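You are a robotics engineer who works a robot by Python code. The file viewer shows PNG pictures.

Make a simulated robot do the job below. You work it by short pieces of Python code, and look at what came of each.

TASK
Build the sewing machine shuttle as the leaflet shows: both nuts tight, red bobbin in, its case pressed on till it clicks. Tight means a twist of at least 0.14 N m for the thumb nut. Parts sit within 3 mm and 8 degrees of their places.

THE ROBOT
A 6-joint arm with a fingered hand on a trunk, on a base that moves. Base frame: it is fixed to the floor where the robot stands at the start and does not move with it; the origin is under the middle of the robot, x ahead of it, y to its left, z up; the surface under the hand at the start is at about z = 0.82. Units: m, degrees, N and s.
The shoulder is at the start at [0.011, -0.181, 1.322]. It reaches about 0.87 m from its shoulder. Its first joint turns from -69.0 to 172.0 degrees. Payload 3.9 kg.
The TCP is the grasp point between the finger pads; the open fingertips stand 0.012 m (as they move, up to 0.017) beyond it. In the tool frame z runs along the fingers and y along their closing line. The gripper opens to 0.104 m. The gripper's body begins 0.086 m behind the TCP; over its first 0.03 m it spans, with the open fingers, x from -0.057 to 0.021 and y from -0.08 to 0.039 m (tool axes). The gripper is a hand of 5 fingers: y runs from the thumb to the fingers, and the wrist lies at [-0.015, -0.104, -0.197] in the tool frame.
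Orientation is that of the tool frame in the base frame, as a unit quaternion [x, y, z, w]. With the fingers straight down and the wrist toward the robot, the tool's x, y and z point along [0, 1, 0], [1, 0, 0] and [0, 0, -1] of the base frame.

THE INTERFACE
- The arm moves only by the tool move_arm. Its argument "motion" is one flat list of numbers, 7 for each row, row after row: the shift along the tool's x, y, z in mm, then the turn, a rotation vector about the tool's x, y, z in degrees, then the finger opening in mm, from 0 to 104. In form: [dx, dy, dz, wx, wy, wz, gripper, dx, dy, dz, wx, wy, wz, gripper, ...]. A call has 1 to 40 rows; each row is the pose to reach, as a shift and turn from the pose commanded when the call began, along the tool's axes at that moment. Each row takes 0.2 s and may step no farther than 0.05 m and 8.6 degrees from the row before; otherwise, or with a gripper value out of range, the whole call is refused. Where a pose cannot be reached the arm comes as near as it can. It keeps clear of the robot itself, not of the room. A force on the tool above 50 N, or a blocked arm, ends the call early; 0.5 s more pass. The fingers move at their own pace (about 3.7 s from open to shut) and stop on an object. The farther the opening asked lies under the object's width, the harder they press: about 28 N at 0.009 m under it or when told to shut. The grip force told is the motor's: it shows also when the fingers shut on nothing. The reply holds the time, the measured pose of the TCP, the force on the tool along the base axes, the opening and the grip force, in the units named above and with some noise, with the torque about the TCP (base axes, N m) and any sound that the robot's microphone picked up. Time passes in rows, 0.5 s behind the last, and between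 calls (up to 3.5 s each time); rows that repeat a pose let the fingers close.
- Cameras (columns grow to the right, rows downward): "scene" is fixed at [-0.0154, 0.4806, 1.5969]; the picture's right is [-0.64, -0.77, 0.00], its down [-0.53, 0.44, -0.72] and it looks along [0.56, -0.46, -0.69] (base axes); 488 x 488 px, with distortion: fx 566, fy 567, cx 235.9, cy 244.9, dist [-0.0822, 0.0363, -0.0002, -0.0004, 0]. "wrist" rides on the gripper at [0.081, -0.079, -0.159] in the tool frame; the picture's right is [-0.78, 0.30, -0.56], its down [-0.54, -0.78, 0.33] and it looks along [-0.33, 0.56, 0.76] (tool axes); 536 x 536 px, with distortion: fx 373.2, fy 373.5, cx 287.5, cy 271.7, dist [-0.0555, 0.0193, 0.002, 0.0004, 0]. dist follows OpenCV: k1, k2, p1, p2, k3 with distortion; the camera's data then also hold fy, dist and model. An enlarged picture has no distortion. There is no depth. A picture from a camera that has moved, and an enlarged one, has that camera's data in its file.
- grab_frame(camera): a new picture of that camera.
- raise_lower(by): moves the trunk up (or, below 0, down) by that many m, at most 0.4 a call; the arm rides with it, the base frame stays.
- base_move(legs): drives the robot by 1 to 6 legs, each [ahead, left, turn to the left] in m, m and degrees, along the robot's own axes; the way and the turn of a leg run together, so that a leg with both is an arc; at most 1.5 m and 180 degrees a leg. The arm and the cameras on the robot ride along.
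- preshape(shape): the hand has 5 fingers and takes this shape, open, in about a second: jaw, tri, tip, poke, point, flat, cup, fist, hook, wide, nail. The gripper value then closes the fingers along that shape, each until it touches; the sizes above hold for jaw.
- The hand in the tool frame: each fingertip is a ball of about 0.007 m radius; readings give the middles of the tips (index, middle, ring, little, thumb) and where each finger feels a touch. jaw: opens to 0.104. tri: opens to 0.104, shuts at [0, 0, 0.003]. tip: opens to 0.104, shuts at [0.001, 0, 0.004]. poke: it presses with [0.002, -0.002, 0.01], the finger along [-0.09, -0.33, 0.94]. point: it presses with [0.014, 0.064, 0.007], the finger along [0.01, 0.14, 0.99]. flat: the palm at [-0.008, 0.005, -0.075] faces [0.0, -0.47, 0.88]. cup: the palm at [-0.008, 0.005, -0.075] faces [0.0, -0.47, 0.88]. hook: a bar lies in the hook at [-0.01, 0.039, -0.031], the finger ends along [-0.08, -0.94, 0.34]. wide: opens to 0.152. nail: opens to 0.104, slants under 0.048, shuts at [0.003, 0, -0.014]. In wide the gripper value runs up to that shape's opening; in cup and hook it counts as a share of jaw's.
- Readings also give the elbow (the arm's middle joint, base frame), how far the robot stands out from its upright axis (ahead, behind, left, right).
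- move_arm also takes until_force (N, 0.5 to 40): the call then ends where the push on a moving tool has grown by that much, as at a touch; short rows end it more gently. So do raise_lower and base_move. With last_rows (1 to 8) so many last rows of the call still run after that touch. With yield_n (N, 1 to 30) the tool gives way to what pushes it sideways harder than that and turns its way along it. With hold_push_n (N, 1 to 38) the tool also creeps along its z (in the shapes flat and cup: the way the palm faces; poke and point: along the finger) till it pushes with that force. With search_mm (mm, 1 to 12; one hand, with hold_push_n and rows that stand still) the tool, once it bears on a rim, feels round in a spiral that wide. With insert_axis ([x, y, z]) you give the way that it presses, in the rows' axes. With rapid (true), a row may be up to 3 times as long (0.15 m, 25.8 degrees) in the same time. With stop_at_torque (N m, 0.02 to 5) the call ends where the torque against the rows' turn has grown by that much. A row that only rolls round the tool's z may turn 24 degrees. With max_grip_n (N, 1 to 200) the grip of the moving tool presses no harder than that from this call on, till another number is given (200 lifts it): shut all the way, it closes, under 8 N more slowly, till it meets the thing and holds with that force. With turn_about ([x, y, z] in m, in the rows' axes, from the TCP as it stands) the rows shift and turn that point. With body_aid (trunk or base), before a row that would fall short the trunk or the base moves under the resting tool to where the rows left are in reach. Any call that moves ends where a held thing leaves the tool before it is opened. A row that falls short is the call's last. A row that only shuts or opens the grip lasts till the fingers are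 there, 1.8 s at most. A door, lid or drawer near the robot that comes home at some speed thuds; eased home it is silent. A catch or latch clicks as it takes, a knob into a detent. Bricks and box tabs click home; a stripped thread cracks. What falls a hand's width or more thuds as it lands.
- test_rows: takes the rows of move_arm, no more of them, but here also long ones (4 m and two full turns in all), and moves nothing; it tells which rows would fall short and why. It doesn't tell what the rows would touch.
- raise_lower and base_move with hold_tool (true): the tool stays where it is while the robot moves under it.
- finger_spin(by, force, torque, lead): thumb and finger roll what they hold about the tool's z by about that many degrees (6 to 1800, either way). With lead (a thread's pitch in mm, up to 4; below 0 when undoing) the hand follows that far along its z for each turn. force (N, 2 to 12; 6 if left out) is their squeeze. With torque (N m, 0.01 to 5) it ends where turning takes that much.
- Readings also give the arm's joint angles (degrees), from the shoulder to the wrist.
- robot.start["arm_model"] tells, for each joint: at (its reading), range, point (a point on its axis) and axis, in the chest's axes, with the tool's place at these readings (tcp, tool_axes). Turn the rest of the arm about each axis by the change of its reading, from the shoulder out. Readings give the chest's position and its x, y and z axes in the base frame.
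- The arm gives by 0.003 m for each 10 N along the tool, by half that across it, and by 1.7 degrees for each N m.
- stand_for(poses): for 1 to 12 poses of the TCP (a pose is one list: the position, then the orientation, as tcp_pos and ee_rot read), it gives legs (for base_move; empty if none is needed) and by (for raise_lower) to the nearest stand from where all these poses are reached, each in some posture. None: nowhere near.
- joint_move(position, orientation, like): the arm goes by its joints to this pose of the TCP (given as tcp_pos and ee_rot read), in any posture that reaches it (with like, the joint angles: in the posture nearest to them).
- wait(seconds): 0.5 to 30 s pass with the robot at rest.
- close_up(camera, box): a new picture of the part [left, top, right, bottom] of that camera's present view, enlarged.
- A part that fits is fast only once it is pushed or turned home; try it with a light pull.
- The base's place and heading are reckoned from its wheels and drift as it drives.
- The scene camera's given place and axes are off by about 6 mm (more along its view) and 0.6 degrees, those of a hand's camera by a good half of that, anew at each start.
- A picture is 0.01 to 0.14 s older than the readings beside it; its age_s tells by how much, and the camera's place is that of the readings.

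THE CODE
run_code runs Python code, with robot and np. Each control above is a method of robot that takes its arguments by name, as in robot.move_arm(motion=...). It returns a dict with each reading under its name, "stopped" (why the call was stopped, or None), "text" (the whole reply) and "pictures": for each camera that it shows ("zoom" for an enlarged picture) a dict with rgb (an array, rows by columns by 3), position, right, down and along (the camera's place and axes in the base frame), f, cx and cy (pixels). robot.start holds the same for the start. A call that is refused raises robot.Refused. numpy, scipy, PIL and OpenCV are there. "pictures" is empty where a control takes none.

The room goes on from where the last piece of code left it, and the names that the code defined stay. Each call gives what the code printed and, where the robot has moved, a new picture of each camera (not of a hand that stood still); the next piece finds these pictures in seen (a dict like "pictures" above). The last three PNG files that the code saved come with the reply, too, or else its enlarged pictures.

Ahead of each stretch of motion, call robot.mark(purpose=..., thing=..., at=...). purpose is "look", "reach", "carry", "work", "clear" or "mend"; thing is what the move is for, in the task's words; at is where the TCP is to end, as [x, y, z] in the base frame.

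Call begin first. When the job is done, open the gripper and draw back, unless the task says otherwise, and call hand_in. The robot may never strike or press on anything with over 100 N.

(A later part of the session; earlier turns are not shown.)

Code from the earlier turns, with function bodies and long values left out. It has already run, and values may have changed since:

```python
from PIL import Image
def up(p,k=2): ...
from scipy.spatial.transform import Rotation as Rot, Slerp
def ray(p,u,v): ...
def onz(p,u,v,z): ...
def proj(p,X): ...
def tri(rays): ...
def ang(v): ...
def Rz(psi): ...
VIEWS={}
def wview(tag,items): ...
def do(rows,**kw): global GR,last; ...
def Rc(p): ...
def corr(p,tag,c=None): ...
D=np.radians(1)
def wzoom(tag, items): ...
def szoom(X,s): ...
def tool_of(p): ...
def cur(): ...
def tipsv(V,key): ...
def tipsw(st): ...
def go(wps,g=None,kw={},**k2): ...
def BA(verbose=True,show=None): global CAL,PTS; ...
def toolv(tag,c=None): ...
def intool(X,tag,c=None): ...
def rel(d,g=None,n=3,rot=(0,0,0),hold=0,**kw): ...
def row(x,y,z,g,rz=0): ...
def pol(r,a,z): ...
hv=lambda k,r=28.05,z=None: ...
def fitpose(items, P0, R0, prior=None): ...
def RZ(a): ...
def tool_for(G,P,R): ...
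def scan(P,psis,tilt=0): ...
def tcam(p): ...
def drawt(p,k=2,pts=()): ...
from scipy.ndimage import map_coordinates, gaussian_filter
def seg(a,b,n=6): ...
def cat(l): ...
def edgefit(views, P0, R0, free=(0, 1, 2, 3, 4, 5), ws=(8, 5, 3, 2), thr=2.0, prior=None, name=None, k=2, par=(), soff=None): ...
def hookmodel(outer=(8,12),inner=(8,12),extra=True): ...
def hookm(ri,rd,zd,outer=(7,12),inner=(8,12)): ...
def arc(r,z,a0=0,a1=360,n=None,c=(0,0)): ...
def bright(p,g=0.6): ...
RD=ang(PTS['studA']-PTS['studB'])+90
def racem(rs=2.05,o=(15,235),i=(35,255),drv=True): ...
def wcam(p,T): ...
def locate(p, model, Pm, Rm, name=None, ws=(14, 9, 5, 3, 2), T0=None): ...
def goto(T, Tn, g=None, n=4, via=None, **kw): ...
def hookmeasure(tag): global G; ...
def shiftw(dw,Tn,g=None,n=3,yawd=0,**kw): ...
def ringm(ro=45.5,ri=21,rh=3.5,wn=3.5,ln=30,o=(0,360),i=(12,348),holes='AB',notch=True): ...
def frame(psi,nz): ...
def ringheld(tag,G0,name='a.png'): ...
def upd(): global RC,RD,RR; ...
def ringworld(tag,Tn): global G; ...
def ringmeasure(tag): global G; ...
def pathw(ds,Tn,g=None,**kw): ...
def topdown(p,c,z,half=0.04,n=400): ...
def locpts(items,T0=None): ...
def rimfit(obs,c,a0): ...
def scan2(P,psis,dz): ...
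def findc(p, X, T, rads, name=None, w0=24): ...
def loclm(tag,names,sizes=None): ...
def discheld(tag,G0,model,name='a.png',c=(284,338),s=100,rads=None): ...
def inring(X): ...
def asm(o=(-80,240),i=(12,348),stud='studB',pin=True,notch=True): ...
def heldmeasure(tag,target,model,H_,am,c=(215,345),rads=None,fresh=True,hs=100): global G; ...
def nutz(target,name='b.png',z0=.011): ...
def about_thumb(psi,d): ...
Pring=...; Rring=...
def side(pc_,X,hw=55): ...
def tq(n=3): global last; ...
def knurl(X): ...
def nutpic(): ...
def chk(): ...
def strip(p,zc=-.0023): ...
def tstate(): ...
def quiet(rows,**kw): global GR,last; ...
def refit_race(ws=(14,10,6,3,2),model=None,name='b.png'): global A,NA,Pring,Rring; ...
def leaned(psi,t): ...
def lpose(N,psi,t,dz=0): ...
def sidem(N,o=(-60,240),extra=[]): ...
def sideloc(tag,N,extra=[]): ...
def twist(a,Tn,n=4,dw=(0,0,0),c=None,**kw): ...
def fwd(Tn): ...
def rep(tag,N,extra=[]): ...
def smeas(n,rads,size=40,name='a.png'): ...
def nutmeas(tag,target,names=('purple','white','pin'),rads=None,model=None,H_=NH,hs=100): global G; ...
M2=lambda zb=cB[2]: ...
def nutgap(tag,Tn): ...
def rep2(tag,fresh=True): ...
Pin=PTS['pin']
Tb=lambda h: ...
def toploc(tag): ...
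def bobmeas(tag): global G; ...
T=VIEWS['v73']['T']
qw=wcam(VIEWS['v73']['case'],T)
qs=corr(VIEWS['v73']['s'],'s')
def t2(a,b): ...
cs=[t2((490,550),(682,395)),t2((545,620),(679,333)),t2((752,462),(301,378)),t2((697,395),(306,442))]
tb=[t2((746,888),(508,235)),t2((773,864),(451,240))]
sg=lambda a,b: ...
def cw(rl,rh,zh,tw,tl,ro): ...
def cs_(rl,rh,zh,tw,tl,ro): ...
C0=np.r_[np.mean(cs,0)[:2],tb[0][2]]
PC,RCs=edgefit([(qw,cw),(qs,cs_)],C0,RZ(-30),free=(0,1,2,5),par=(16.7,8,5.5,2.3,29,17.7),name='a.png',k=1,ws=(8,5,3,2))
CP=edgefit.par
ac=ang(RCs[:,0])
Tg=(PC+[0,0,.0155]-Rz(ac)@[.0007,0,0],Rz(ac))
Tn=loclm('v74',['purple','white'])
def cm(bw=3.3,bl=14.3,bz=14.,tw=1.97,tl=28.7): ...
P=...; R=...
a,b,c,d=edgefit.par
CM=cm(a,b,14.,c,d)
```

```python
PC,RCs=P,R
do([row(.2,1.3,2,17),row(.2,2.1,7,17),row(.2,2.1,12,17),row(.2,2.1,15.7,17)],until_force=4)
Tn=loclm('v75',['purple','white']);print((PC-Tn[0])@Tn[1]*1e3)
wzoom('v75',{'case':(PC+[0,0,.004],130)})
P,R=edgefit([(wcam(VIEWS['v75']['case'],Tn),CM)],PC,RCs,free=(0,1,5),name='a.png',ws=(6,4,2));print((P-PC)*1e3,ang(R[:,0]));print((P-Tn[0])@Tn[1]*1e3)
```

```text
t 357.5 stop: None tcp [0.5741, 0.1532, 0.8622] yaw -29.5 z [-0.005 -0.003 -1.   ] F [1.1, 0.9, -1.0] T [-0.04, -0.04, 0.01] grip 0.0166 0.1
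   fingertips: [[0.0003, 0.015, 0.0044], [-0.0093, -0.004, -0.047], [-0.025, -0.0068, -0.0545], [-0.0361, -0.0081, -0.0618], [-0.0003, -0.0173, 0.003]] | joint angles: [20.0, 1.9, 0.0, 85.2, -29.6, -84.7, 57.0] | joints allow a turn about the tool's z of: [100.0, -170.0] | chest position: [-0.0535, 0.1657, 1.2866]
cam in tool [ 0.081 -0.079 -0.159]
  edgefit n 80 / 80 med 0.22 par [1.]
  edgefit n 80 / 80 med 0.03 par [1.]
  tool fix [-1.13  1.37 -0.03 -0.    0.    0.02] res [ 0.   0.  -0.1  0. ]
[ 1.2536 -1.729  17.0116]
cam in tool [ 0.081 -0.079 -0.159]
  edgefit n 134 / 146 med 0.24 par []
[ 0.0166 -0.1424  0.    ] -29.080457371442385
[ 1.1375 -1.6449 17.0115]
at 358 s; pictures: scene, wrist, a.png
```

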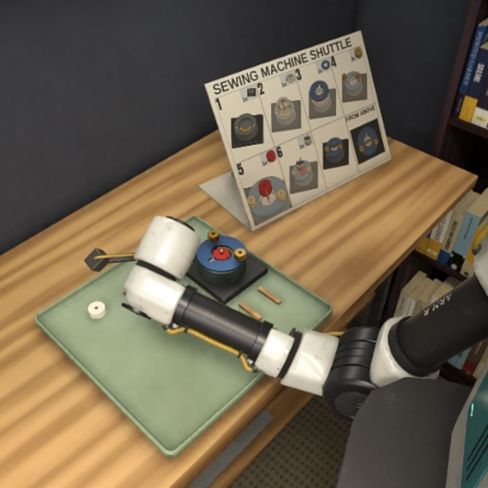

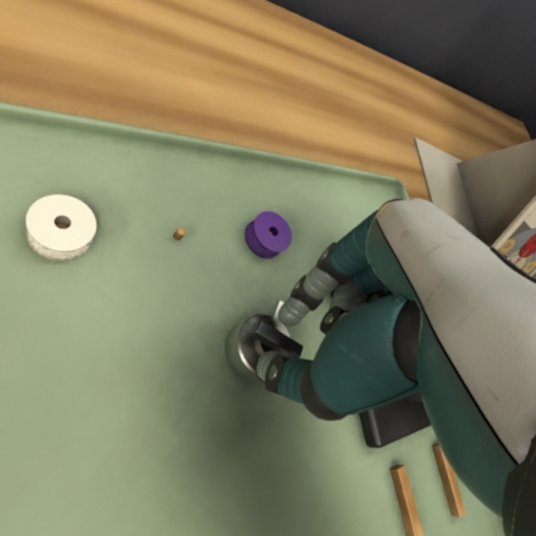

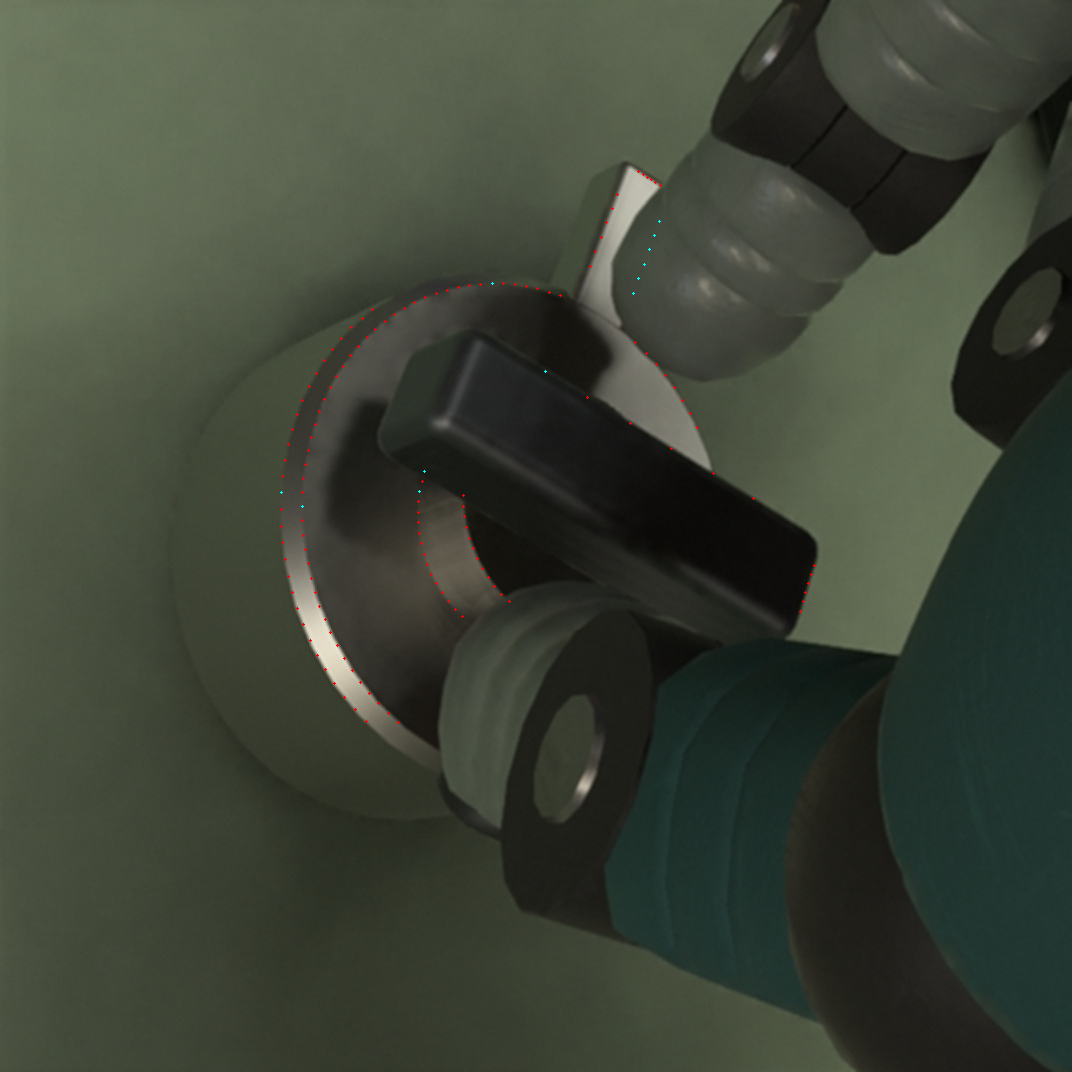

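```python
do([row(.3,-.7,1.6,0)]*6,max_grip_n=8)
def caseheld(tag,G0,name='a.png'):
    p=wview(tag,{'held':((270,338),130)})[0]
    P,R=edgefit([(tcam(p),CM2)],G0[0],G0[1],ws=(14,10,6,4,2),name=name,prior=lambda P,R:np.r_[(P-G0[0])/3e-3])
    print('case in tool',(P*1e3).round(2),'axis',R[:,2],'tilt %.1f'%np.degrees(np.arccos(-R[2,2])),'tab yaw %.1f'%np.degrees(np.arctan2(R[0,0],R[1,0])));return P,R
CM2=cat([arc(16.61,0,15,165,n=60),arc(17.64,-1,50,160,n=40),arc(8.06,6.03,110,150),arc(8.06,0,95,150),sg((18,1.96,0),(27.3,1.96,0)),sg((18,2.3,-4.8),(27.3,2.3,-4.8)),sg((28.3,-1.5,0),(28.3,1.5,0)),sg((3.57,-13,14),(3.57,-5,14)),sg((3.57,5,14),(3.57,13,14)),sg((-2.5,-14.56,14),(2.5,-14.56,14))])
G=caseheld('v76',(np.array([.0008,0,.0154]),Tn[1].T@RCs))
```

```text
t 359.2 stop: None tcp [0.5745, 0.1529, 0.8618] yaw -29.5 z [-0.005 -0.003 -1.   ] F [-0.8, -0.7, 0.7] T [-0.04, 0.0, -0.03] grip 0.0043 8.0
   mean force: [-0.28, 0.05, 0.72] | fingertips: [[0.0016, 0.008, 0.0043], [-0.0085, -0.0034, -0.0542], [-0.0254, -0.0072, -0.0619], [-0.0362, -0.0076, -0.0677], [-0.0016, -0.0101, 0.0034]] | touch: [[0.0011, 0.0032, 0.0054], -, -, -, [-0.0002, -0.005, 0.0038]] | joint angles: [20.0, 1.7, 0.0, 84.9, -29.8, -84.5, 57.1] | joints allow a turn about the tool's z of: [100.0, -170.0] | chest position: [-0.0537, 0.1657, 1.2866]
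  edgefit n 144 / 155 med 0.23 par []
case in tool [-0.31 -0.82 15.28] axis [ 0.0021  0.0136 -0.9999] tilt 0.8 tab yaw 2.7
at 359 s; pictures: scene, wrist, a.png
```

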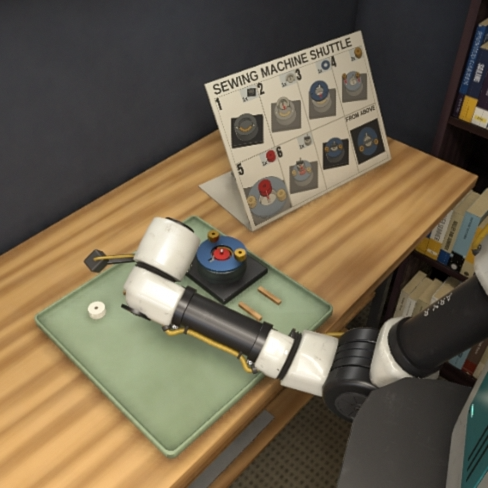

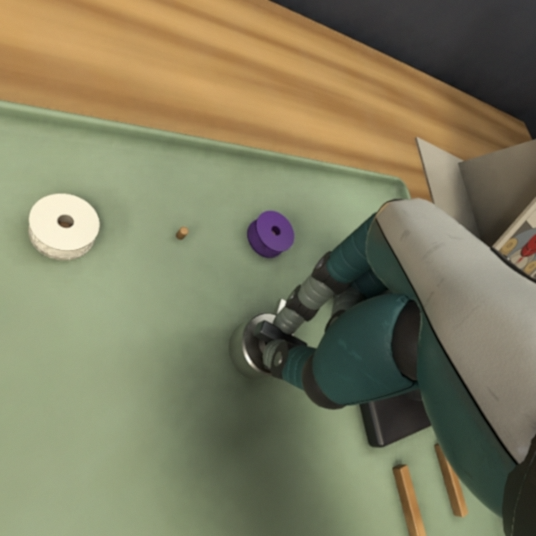

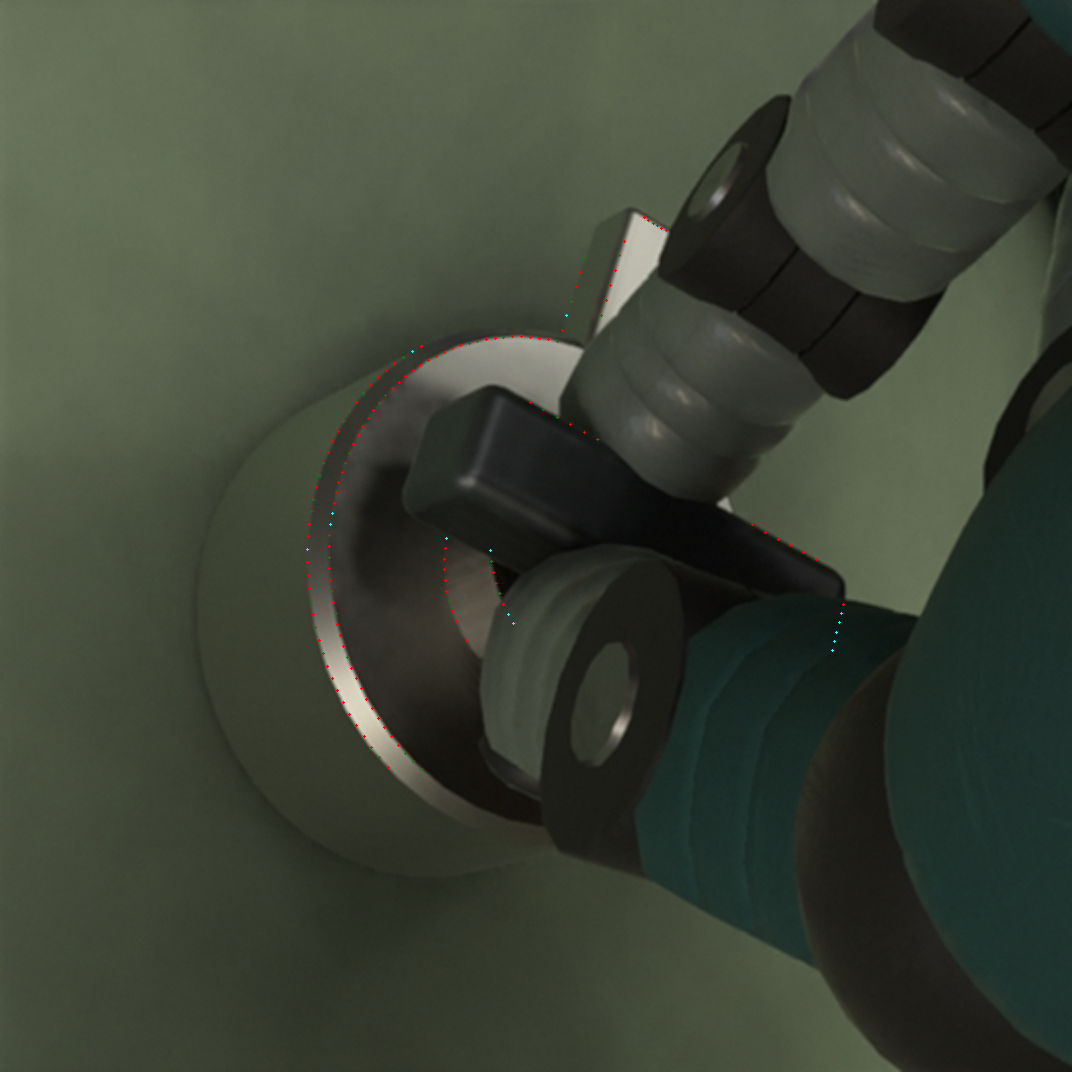

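```python
CH=.0175
seat=np.r_[Pin[:2],.8765]
robot.mark(purpose='carry',thing='bobbin case',at=[float(x) for x in seat+[0,0,.0153]])
do([row(0,0,-3,0),row(0,0,-9,0),row(0,0,-16,0)])
G=caseheld('v77',G)
```

```text
t 360.2 stop: None tcp [0.5747, 0.1539, 0.8761] yaw -29.5 z [-0.005 -0.003 -1.   ] F [-0.2, -0.9, -0.7] T [-0.01, 0.01, 0.0] grip 0.0042 8.1
   fingertips: [[0.0016, 0.008, 0.0043], [-0.0101, -0.0022, -0.0585], [-0.0252, -0.0051, -0.0649], [-0.0376, -0.0056, -0.0698], [-0.0016, -0.0101, 0.0034]] | touch: [[0.0011, 0.0041, 0.0055], -, -, -, [-0.0005, -0.004, 0.004]] | joint angles: [20.8, 1.8, 0.0, 86.7, -29.6, -86.8, 55.8] | joints allow a turn about the tool's z of: [70.0, -180.0] | chest position: [-0.0535, 0.1658, 1.2866]
  edgefit n 148 / 155 med 0.24 par []
case in tool [-0.21 -0.67 15.49] axis [-0.0074  0.0222 -0.9997] tilt 1.3 tab yaw 3.4
at 360 s; pictures: scene, wrist, a.png
```

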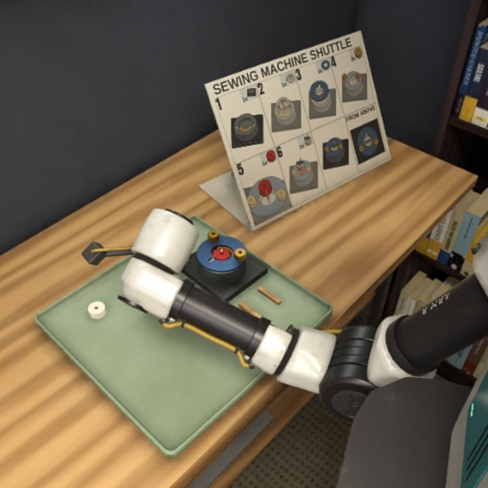

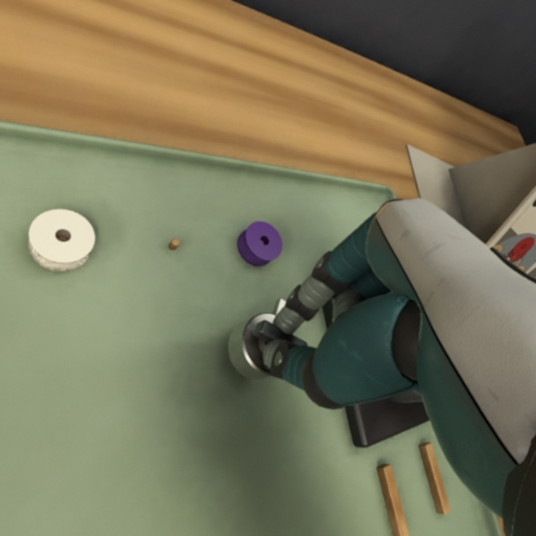

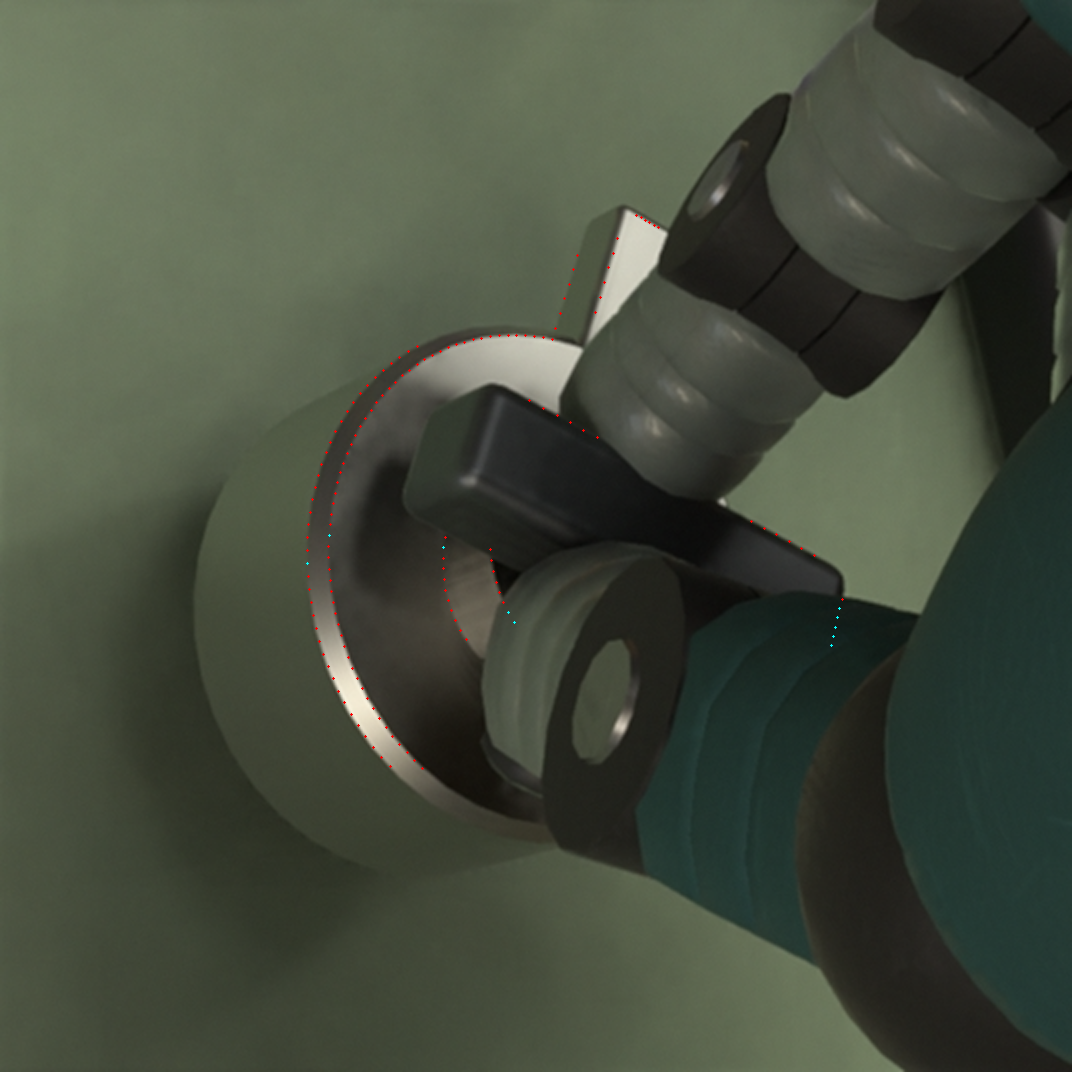

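```python
P,R=cur()
# aim the tab at the notch's middle as seen from the pin
nc=Pring+Rring@np.array([.026,0,0]);an=ang(nc-Pin);print('notch heading from pin',an,RD)
Tc=lambda z:tool_for(G,np.r_[Pin[:2],z],RZ(an))
go([(P+[0,-.005,.056],-20),Tc(.920),Tc(.9035)],v=25,blend=.02)
G=caseheld('v78',G,name='c.png');Tn=toploc('v78')
Pc=Tn[0]+Tn[1]@G[0];Rc=Tn[1]@G[1];print((Pc-Pin)*1e3,Rc[:,2],ang(Rc[:,0]))
s=szoom(Pin+[0,0,.008],60);Image.fromarray(up(s,2)).save('b.png')
```

```text
notch heading from pin 95.95180827279204 95.15135188979302
rows 21 margin 24.4
t 364.8 stop: None tcp [0.5734, 0.0242, 0.92] yaw 92.3 z [ 0.005  0.03  -1.   ] F [0.3, 0.2, -0.6] T [0.02, 0.01, 0.01] grip 0.0043 7.7
   fingertips: [[0.0027, 0.0079, 0.0039], [-0.0101, -0.0022, -0.0585], [-0.0252, -0.0051, -0.0649], [-0.0376, -0.0056, -0.0698], [-0.0009, -0.0098, 0.0035]] | touch: [[0.0008, 0.0038, 0.0053], -, -, -, [-0.0008, -0.0056, 0.0034]] | joint angles: [18.0, 51.6, 0.0, 84.1, 85.0, -86.4, -63.7] | joints allow a turn about the tool's z of: [170.0, -30.0] | chest position: [-0.0524, 0.164, 1.2877]
   cam-tcp [0.5747 0.0261 0.9179] err mm [-0.3  0.  -1.1] yaw 92.34 z [ 0.0057  0.0298 -0.9995]
  edgefit n 142 / 155 med 0.17 par []
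case in tool [ 0.54 -0.91 15.27] axis [-0.016   0.0276 -0.9995] tilt 1.8 tab yaw 2.9
cam in tool [ 0.081 -0.079 -0.159]
  edgefit n 79 / 80 med 0.2 par [1.]
  edgefit n 80 / 80 med 0.23 par [1.]
  tool fix [-2.15 -0.72  0.54  0.08  0.01  0.16] res [-0.   0.1 -0.  -0.3]
  edgefit n 177 / 182 med 0.24 par []
  tool fix [ 0.12  0.28 -0.72] [ 0.18 -0.41  0.  ]
[-2.9311 -0.5033 21.783 ] [ 0.0022 -0.0062  1.    ] 95.34951896741707
at 365 s; pictures: scene, wrist, c.png, a.png, b.png
```

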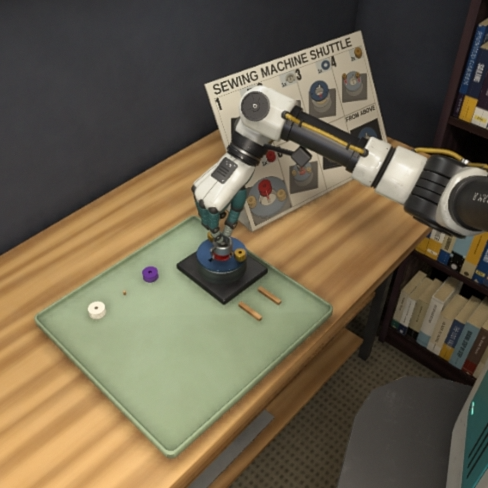

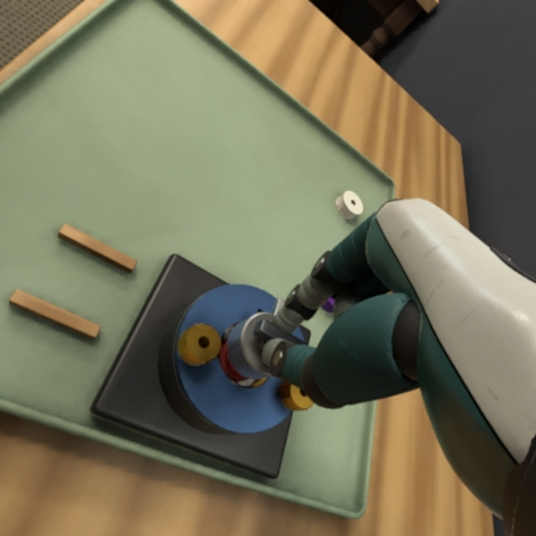

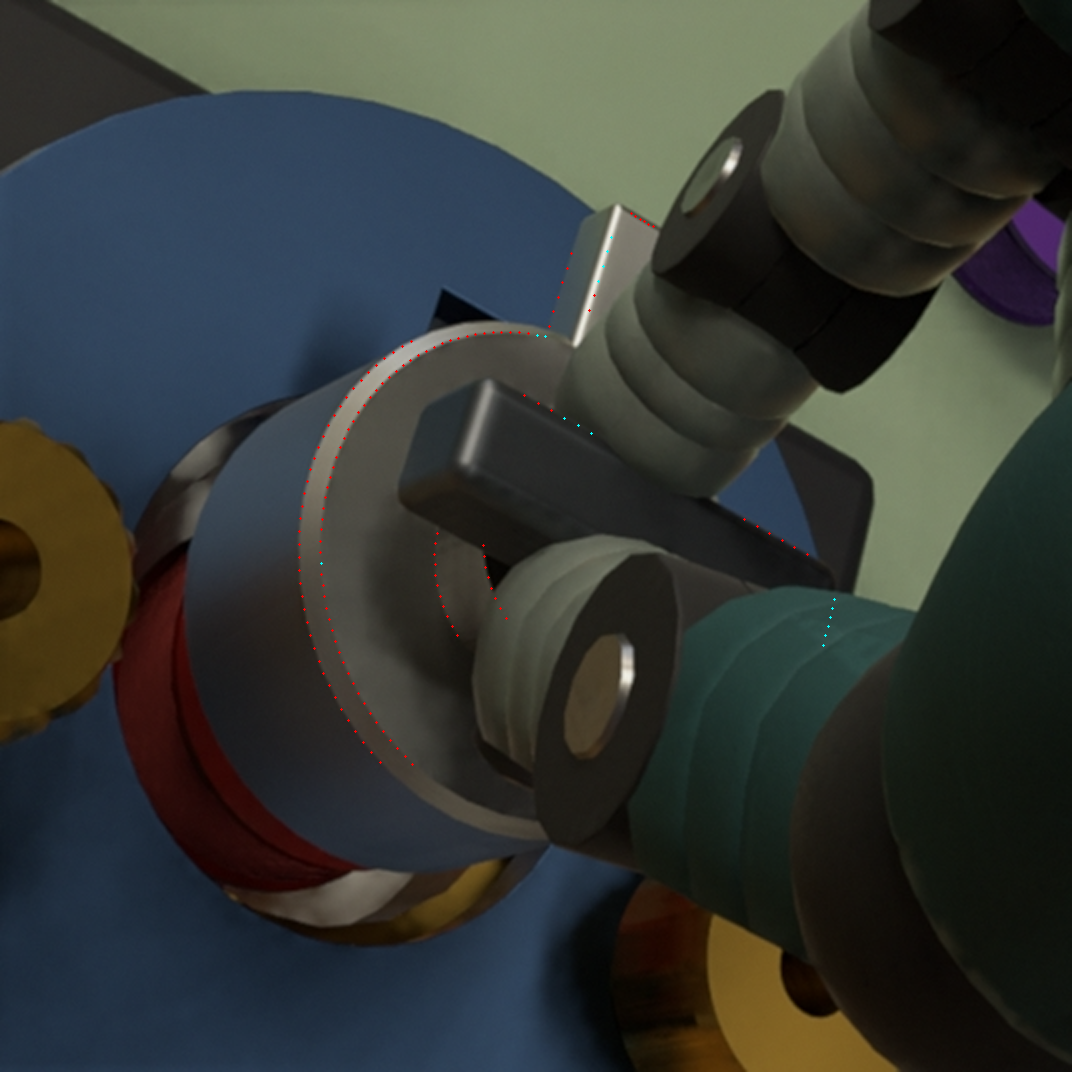

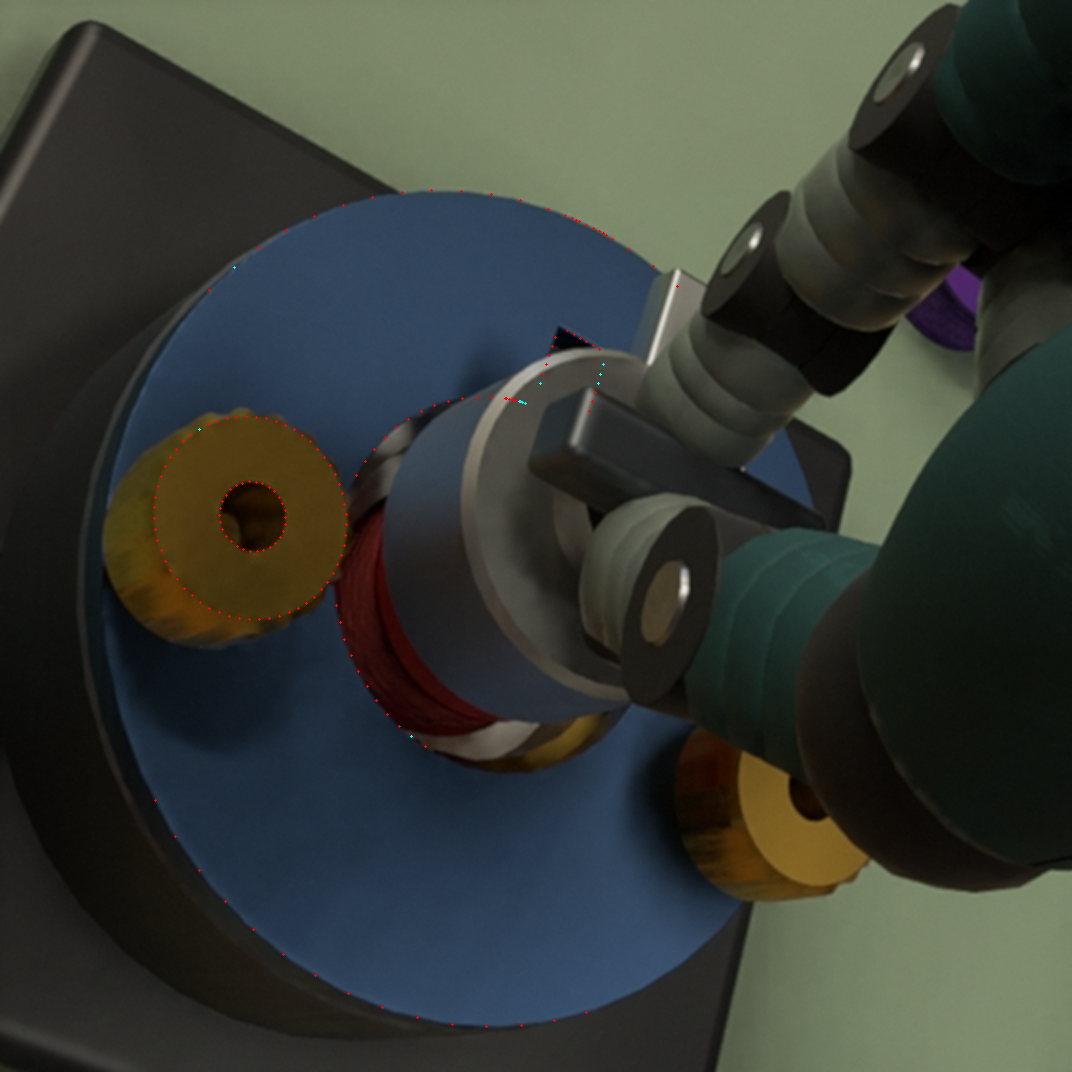

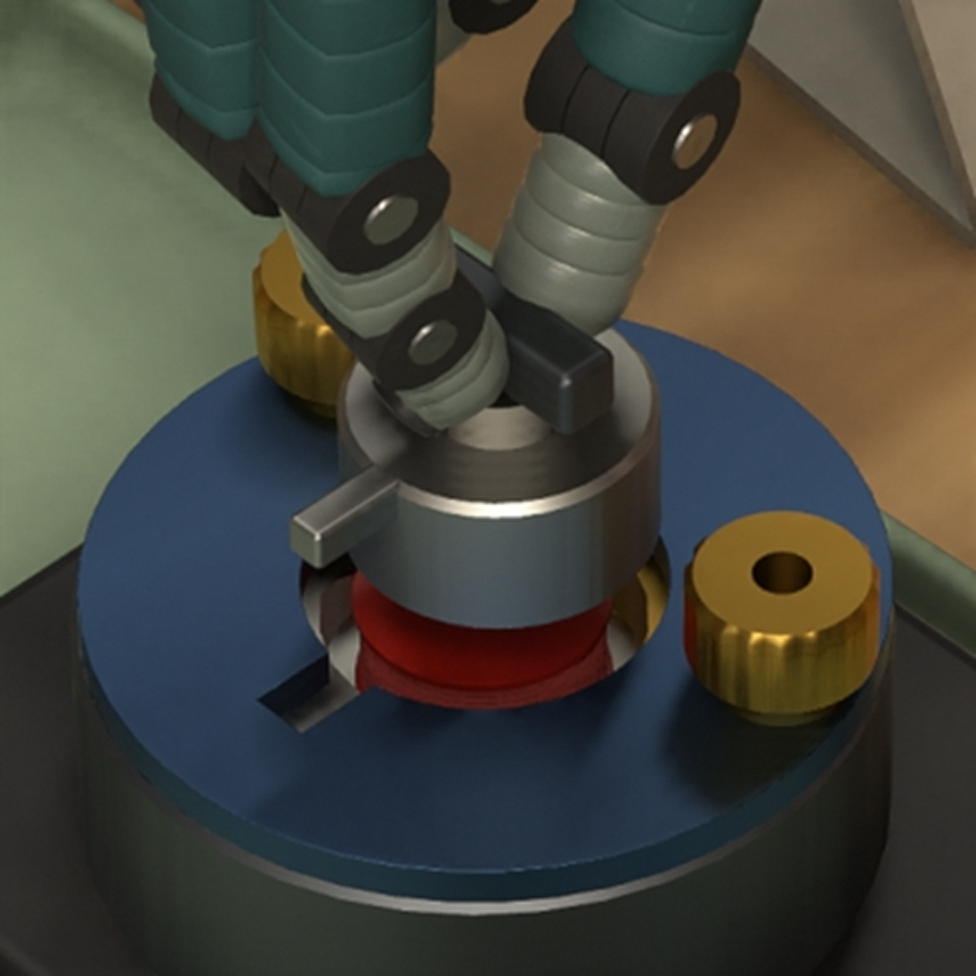

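```python
CMS=cat([arc(16.61,0,15,150,n=50),arc(17.64,-1,15,130,n=40),arc(17.64,-17.5,20,95,n=30),arc(8.06,6.03,20,80),sg((18,2.3,-4.8),(27.3,2.3,-4.8)),sg((18,-2.3,-.2),(27.3,-2.3,-.2)),sg((28.8,-1.5,-4.8),(28.8,1.5,-4.8)),sg((-3.57,5,14),(-3.57,13,14))])
def casemeas(tag):
    global G
    G=caseheld(tag,G,name=None);T=toploc(tag)
    s=szoom(Pin+[0,0,.002],55);VIEWS[tag]['s']=s;q=corr(s,'s');P0=T[0]+T[1]@G[0]
    P,R=edgefit([(wcam(VIEWS[tag]['held'],T),CM2),(q,CMS)],P0,T[1]@G[1],name='b.png',k=1,ws=(5,3,2))
    print('wrist only',((P0-Pin)*1e3).round(2),'both: lid',((P-Pin)*1e3).round(2),'z %.4f'%P[2],'axis',R[:,2],'bottom',((P-R[:,2]*CH-Pin)*1e3).round(2),'tab heading %.1f'%ang(R[:,0]),'tab tip in ring',inring(P+R@[.027,0,-.005]))
    Image.fromarray(up(s,2)).save('c.png')
    return T,P,R
Tn,P,R=casemeas('v78')
d=(Pin-P)*1e3
shiftw((d[0]*.85,d[1],-8.5),Tn,n=3,until_force=3)
Tn,P,R=casemeas('v79')
```

```text
edgefit n 143 / 155 med 0.17 par []
case in tool [ 0.55 -0.92 15.25] axis [-0.016   0.0278 -0.9995] tilt 1.8 tab yaw 2.9
Traceback (most recent call last):
  File "code132", line 5, in toploc
    T=loclm(tag,['nutB','white']);wview(tag,{'race':((255,345),190)})
  File "code67", line 23, in loclm
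    ps=wzoom(tag,{n:(PTS[n],100) for n in names});T=cur()
  File "code17", line 6, in wzoom
    p=robot.grab_frame(camera='wrist')['pictures']['wrist'];q=corr(p,'new')
                                                              ~~~~^^^^^^^^^
  File "code16", line 27, in corr
    if R is None: R=Rc(p);p['_R']=R
                    ~~^^^
TypeError: 'numpy.ndarray' object is not callable
at 365 s; pictures: 663_zoom.png
```

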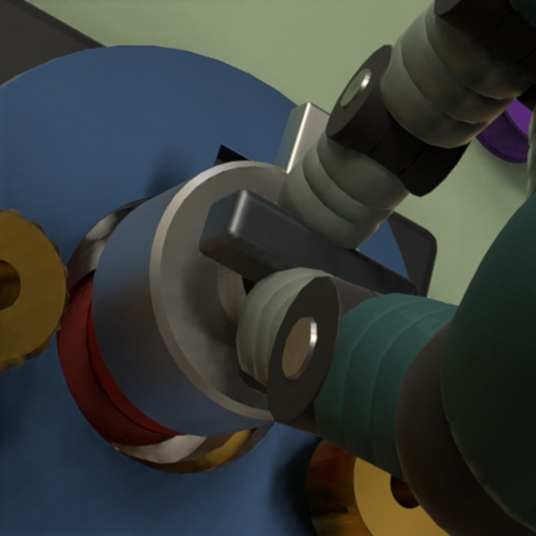

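```python
def Rc(p): return Rot.from_matrix(np.stack([p['right'],p['down'],p['along']],1)).as_matrix()
Tn,P,R=casemeas('v78')
d=(Pin-P)*1e3
assert np.linalg.norm(d[:2]-[2.9,.5])<1.5
shiftw((d[0]*.85,d[1],-8.5),Tn,n=3,until_force=3)
Tn,P,R=casemeas('v79')
```

```text
edgefit n 143 / 155 med 0.2 par []
case in tool [ 0.12 -0.35 16.23] axis [-0.0075  0.0094 -0.9999] tilt 0.7 tab yaw 3.6
cam in tool [ 0.081 -0.079 -0.159]
  edgefit n 79 / 80 med 0.18 par [1.]
  edgefit n 80 / 80 med 0.24 par [1.]
  tool fix [-2.15 -0.73  0.55  0.08  0.01  0.16] res [-0.   0.1 -0.  -0.3]
  edgefit n 179 / 182 med 0.24 par []
  tool fix [ 0.14  0.28 -0.76] [ 0.21 -0.41 -0.01]
  edgefit n 296 / 311 med 0.43 par []
wrist only [-2.51  0.11 20.8 ] both: lid [-2.97 -0.54 21.94] z 0.9026 axis [ 0.0065 -0.0148  0.9999] bottom [-3.08 -0.28  4.44] tab heading 95.5 tab tip in ring [26.5751  2.8293 23.822 ]
t 365.8 stop: None tcp [0.5766, 0.0269, 0.9134] yaw 92.2 z [ 0.005  0.028 -1.   ] F [-0.4, 0.2, -0.1] T [0.02, -0.02, 0.02] grip 0.0043 8.2
   fingertips: [[0.0027, 0.0079, 0.0039], [-0.0101, -0.0022, -0.0585], [-0.0252, -0.0051, -0.0649], [-0.0376, -0.0056, -0.0698], [-0.0009, -0.0098, 0.0035]] | touch: [[0.0008, 0.0043, 0.0042], -, -, -, [0.0003, -0.0049, 0.0037]] | joint angles: [18.9, 50.2, 0.0, 82.5, 83.7, -86.8, -64.7] | joints allow a turn about the tool's z of: [170.0, -30.0] | chest position: [-0.0522, 0.1642, 1.2877]
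   cam-tcp [0.5764 0.0274 0.9112] yaw 92.25 z [ 0.0035  0.0276 -0.9996]
  edgefit n 141 / 155 med 0.24 par []
case in tool [ 0.14 -0.1  16.26] axis [-0.0126 -0.0202 -0.9997] tilt 1.4 tab yaw 4.3
cam in tool [ 0.081 -0.079 -0.159]
  edgefit n 77 / 80 med 0.19 par [1.01]
  edgefit n 80 / 80 med 0.24 par [1.]
  tool fix [-1.01 -1.11  0.95  0.11 -0.    0.15] res [-0.   0.1  0.  -0.3]
  edgefit n 181 / 182 med 0.25 par []
  tool fix [ 0.35  0.48 -1.33] [ 0.39 -0.45 -0.07]
  edgefit n 289 / 311 med 0.5 par []
wrist only [ 0.47  1.43 13.94] both: lid [ 0.05  0.66 15.22] z 0.8958 axis [ 0.0002 -0.0394  0.9992] bottom [ 0.05  1.34 -2.27] tab heading 96.4 tab tip in ring [27.5969  0.0987 17.7435]
at 366 s; pictures: scene, wrist, a.png, b.png, c.png
```

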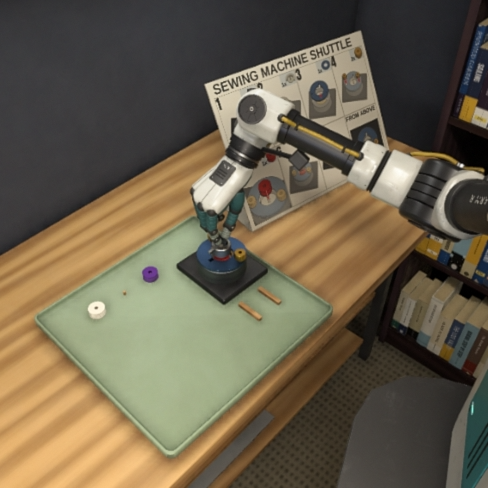

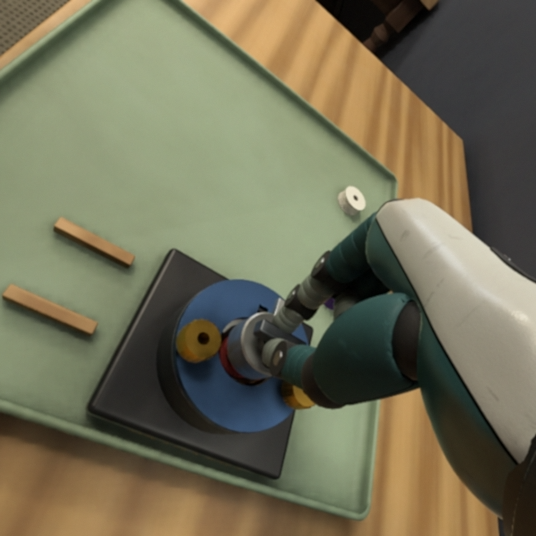

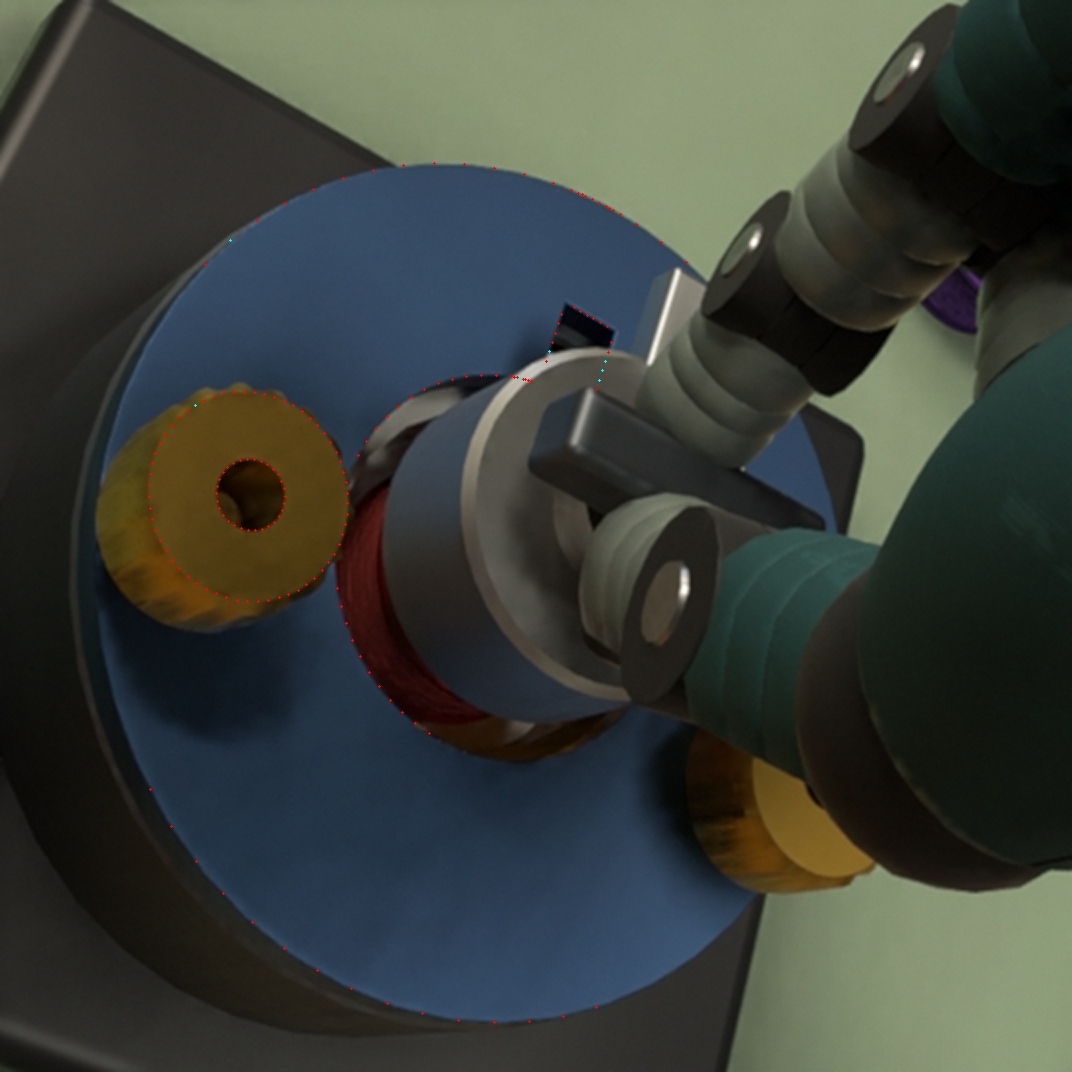

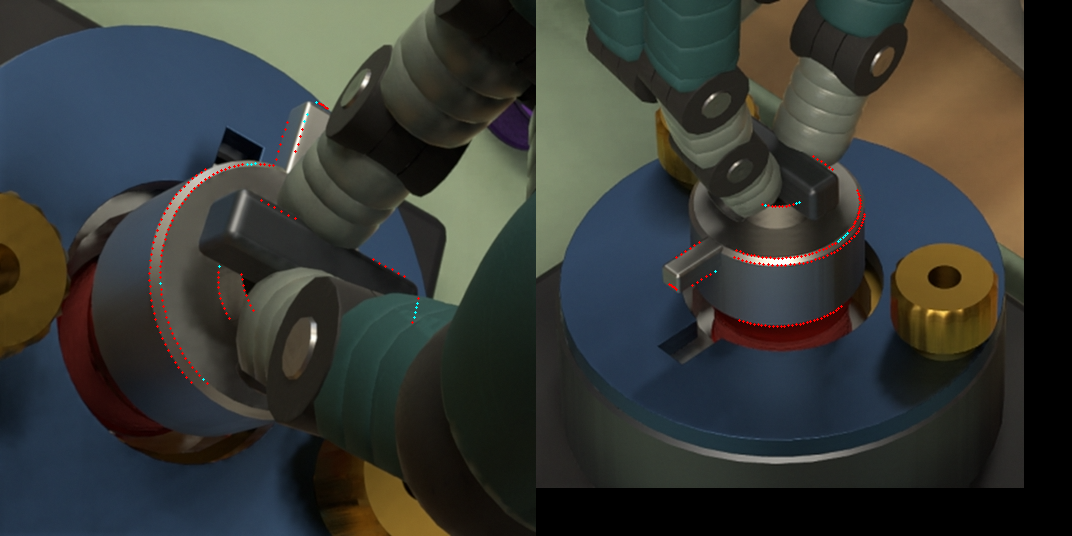

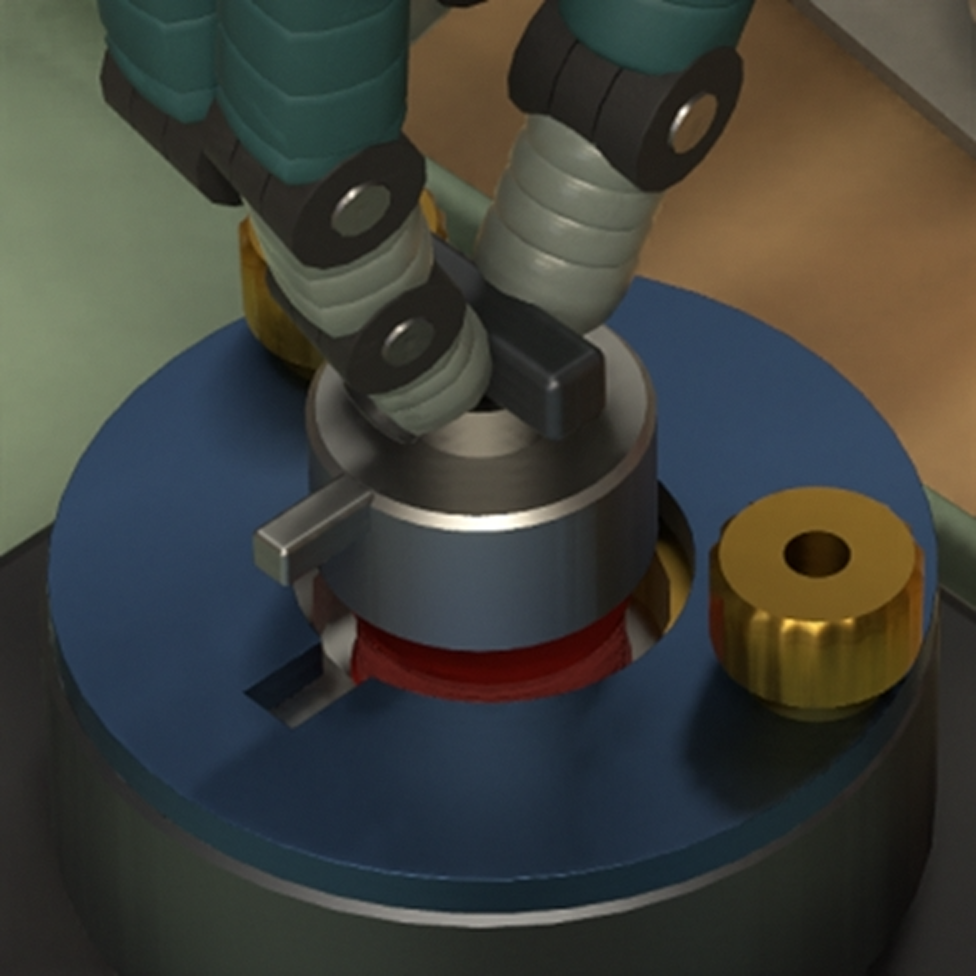

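```python
G0c=edgefit([(tcam(VIEWS['v78']['held']),CM2)],np.array([.00054,-.0009,.01527]),Rot.from_rotvec(np.cross(G[1][:,2],[-.016,.0276,-.9995])).as_matrix()@Rot.from_euler('z',1.3,degrees=True).as_matrix()@G[1],ws=(3,2,2));print(G0c)
def caseheld(tag,G0,name='a.png'):
    p=wview(tag,{'held':((270,338),130)})[0];q=tcam(p);best=None
    # coarse shift first, then a narrow edge fit
    im=gaussian_filter(np.sqrt(np.asarray(p['rgb'],float)*255),(1.,1.,0));gy,gx=np.gradient(im,axis=(0,1))
    X=G0[0]+CM2[0]@G0[1].T;uv=proj(q,X);t=proj(q,X+CM2[1]@G0[1].T*1e-4)-uv;t/=np.linalg.norm(t,axis=1)[:,None]
    for du in range(-20,21):
        for dv in range(-20,21):
            u=np.round(uv[:,0]+du).astype(int);v=np.round(uv[:,1]+dv).astype(int)
            sc=np.minimum(np.linalg.norm(gx[v,u]*t[:,1:2]-gy[v,u]*t[:,0:1],axis=1),8).sum()
            if best is None or sc>best[0]: best=(sc,du,dv)
    P0=onz(q,*(proj(q,G0[0])[0]+best[1:]),G0[0][2])
    P,R=edgefit([(q,CM2)],P0,G0[1],ws=(3,3,2,2),name=name)
    print('case in tool',best[1:],(P*1e3).round(2),'axis',R[:,2],'tab yaw %.1f'%np.degrees(np.arctan2(R[0,0],R[1,0])));return P,R
G=G0c
pathw([(0,-.5,-1.5),(0,-.5,-4),(0,-.5,-6.5),(0,-.5,-8.5),(0,-.5,-10.5)],Tn,until_force=3)
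Tn,P,R=casemeas('v80')
```

```text
edgefit n 148 / 155 med 0.18 par []
(array([ 0.0006, -0.001 ,  0.0152]), array([[ 0.0459,  0.9988, -0.0176],
       [ 0.9984, -0.0452,  0.0332],
       [ 0.0324, -0.0191, -0.9993]]))
t 367.1 stop: None tcp [0.5753, 0.0247, 0.9013] yaw 92.2 z [ 0.005  0.028 -1.   ] F [0.2, -0.6, 1.1] T [-0.01, 0.03, 0.01] grip 0.0043 8.6
   fingertips: [[0.0027, 0.0079, 0.0039], [-0.0101, -0.0022, -0.0585], [-0.0252, -0.0051, -0.0649], [-0.0376, -0.0056, -0.0698], [-0.0009, -0.0098, 0.0035]] | touch: [[0.0007, 0.0036, 0.005], -, -, -, [0.0002, -0.0047, 0.0039]] | joint angles: [18.9, 49.1, 0.0, 80.9, 82.7, -86.4, -66.2] | joints allow a turn about the tool's z of: [180.0, -30.0] | chest position: [-0.0523, 0.1641, 1.2877]
   cam-tcp [0.5759 0.0256 0.8997]
  edgefit n 143 / 155 med 0.24 par []
case in tool (0, 0) [ 0.65 -1.04 15.06] axis [-0.0188  0.0317 -0.9993] tab yaw 2.8
cam in tool [ 0.081 -0.079 -0.159]
  edgefit n 79 / 80 med 0.2 par [1.01]
  edgefit n 80 / 80 med 0.22 par [1.]
  tool fix [-0.15  0.03  0.22  0.01  0.02  0.13] res [ 0.1  0.1 -0.1 -0.2]
  edgefit n 183 / 182 med 0.25 par []
  tool fix [ 0.31  0.39 -0.74] [ 0.26 -0.44 -0.05]
  edgefit n 271 / 311 med 0.24 par []
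wrist only [ 0.3  -0.34  3.43] both: lid [ 0.3  -0.35  3.41] z 0.8840 axis [0.0014 0.0024 1.    ] bottom [  0.28  -0.39 -14.09] tab heading 95.3 tab tip in ring [26.3911 -0.5356  4.813 ]
at 367 s; pictures: scene, wrist, a.png, b.png, c.png
```

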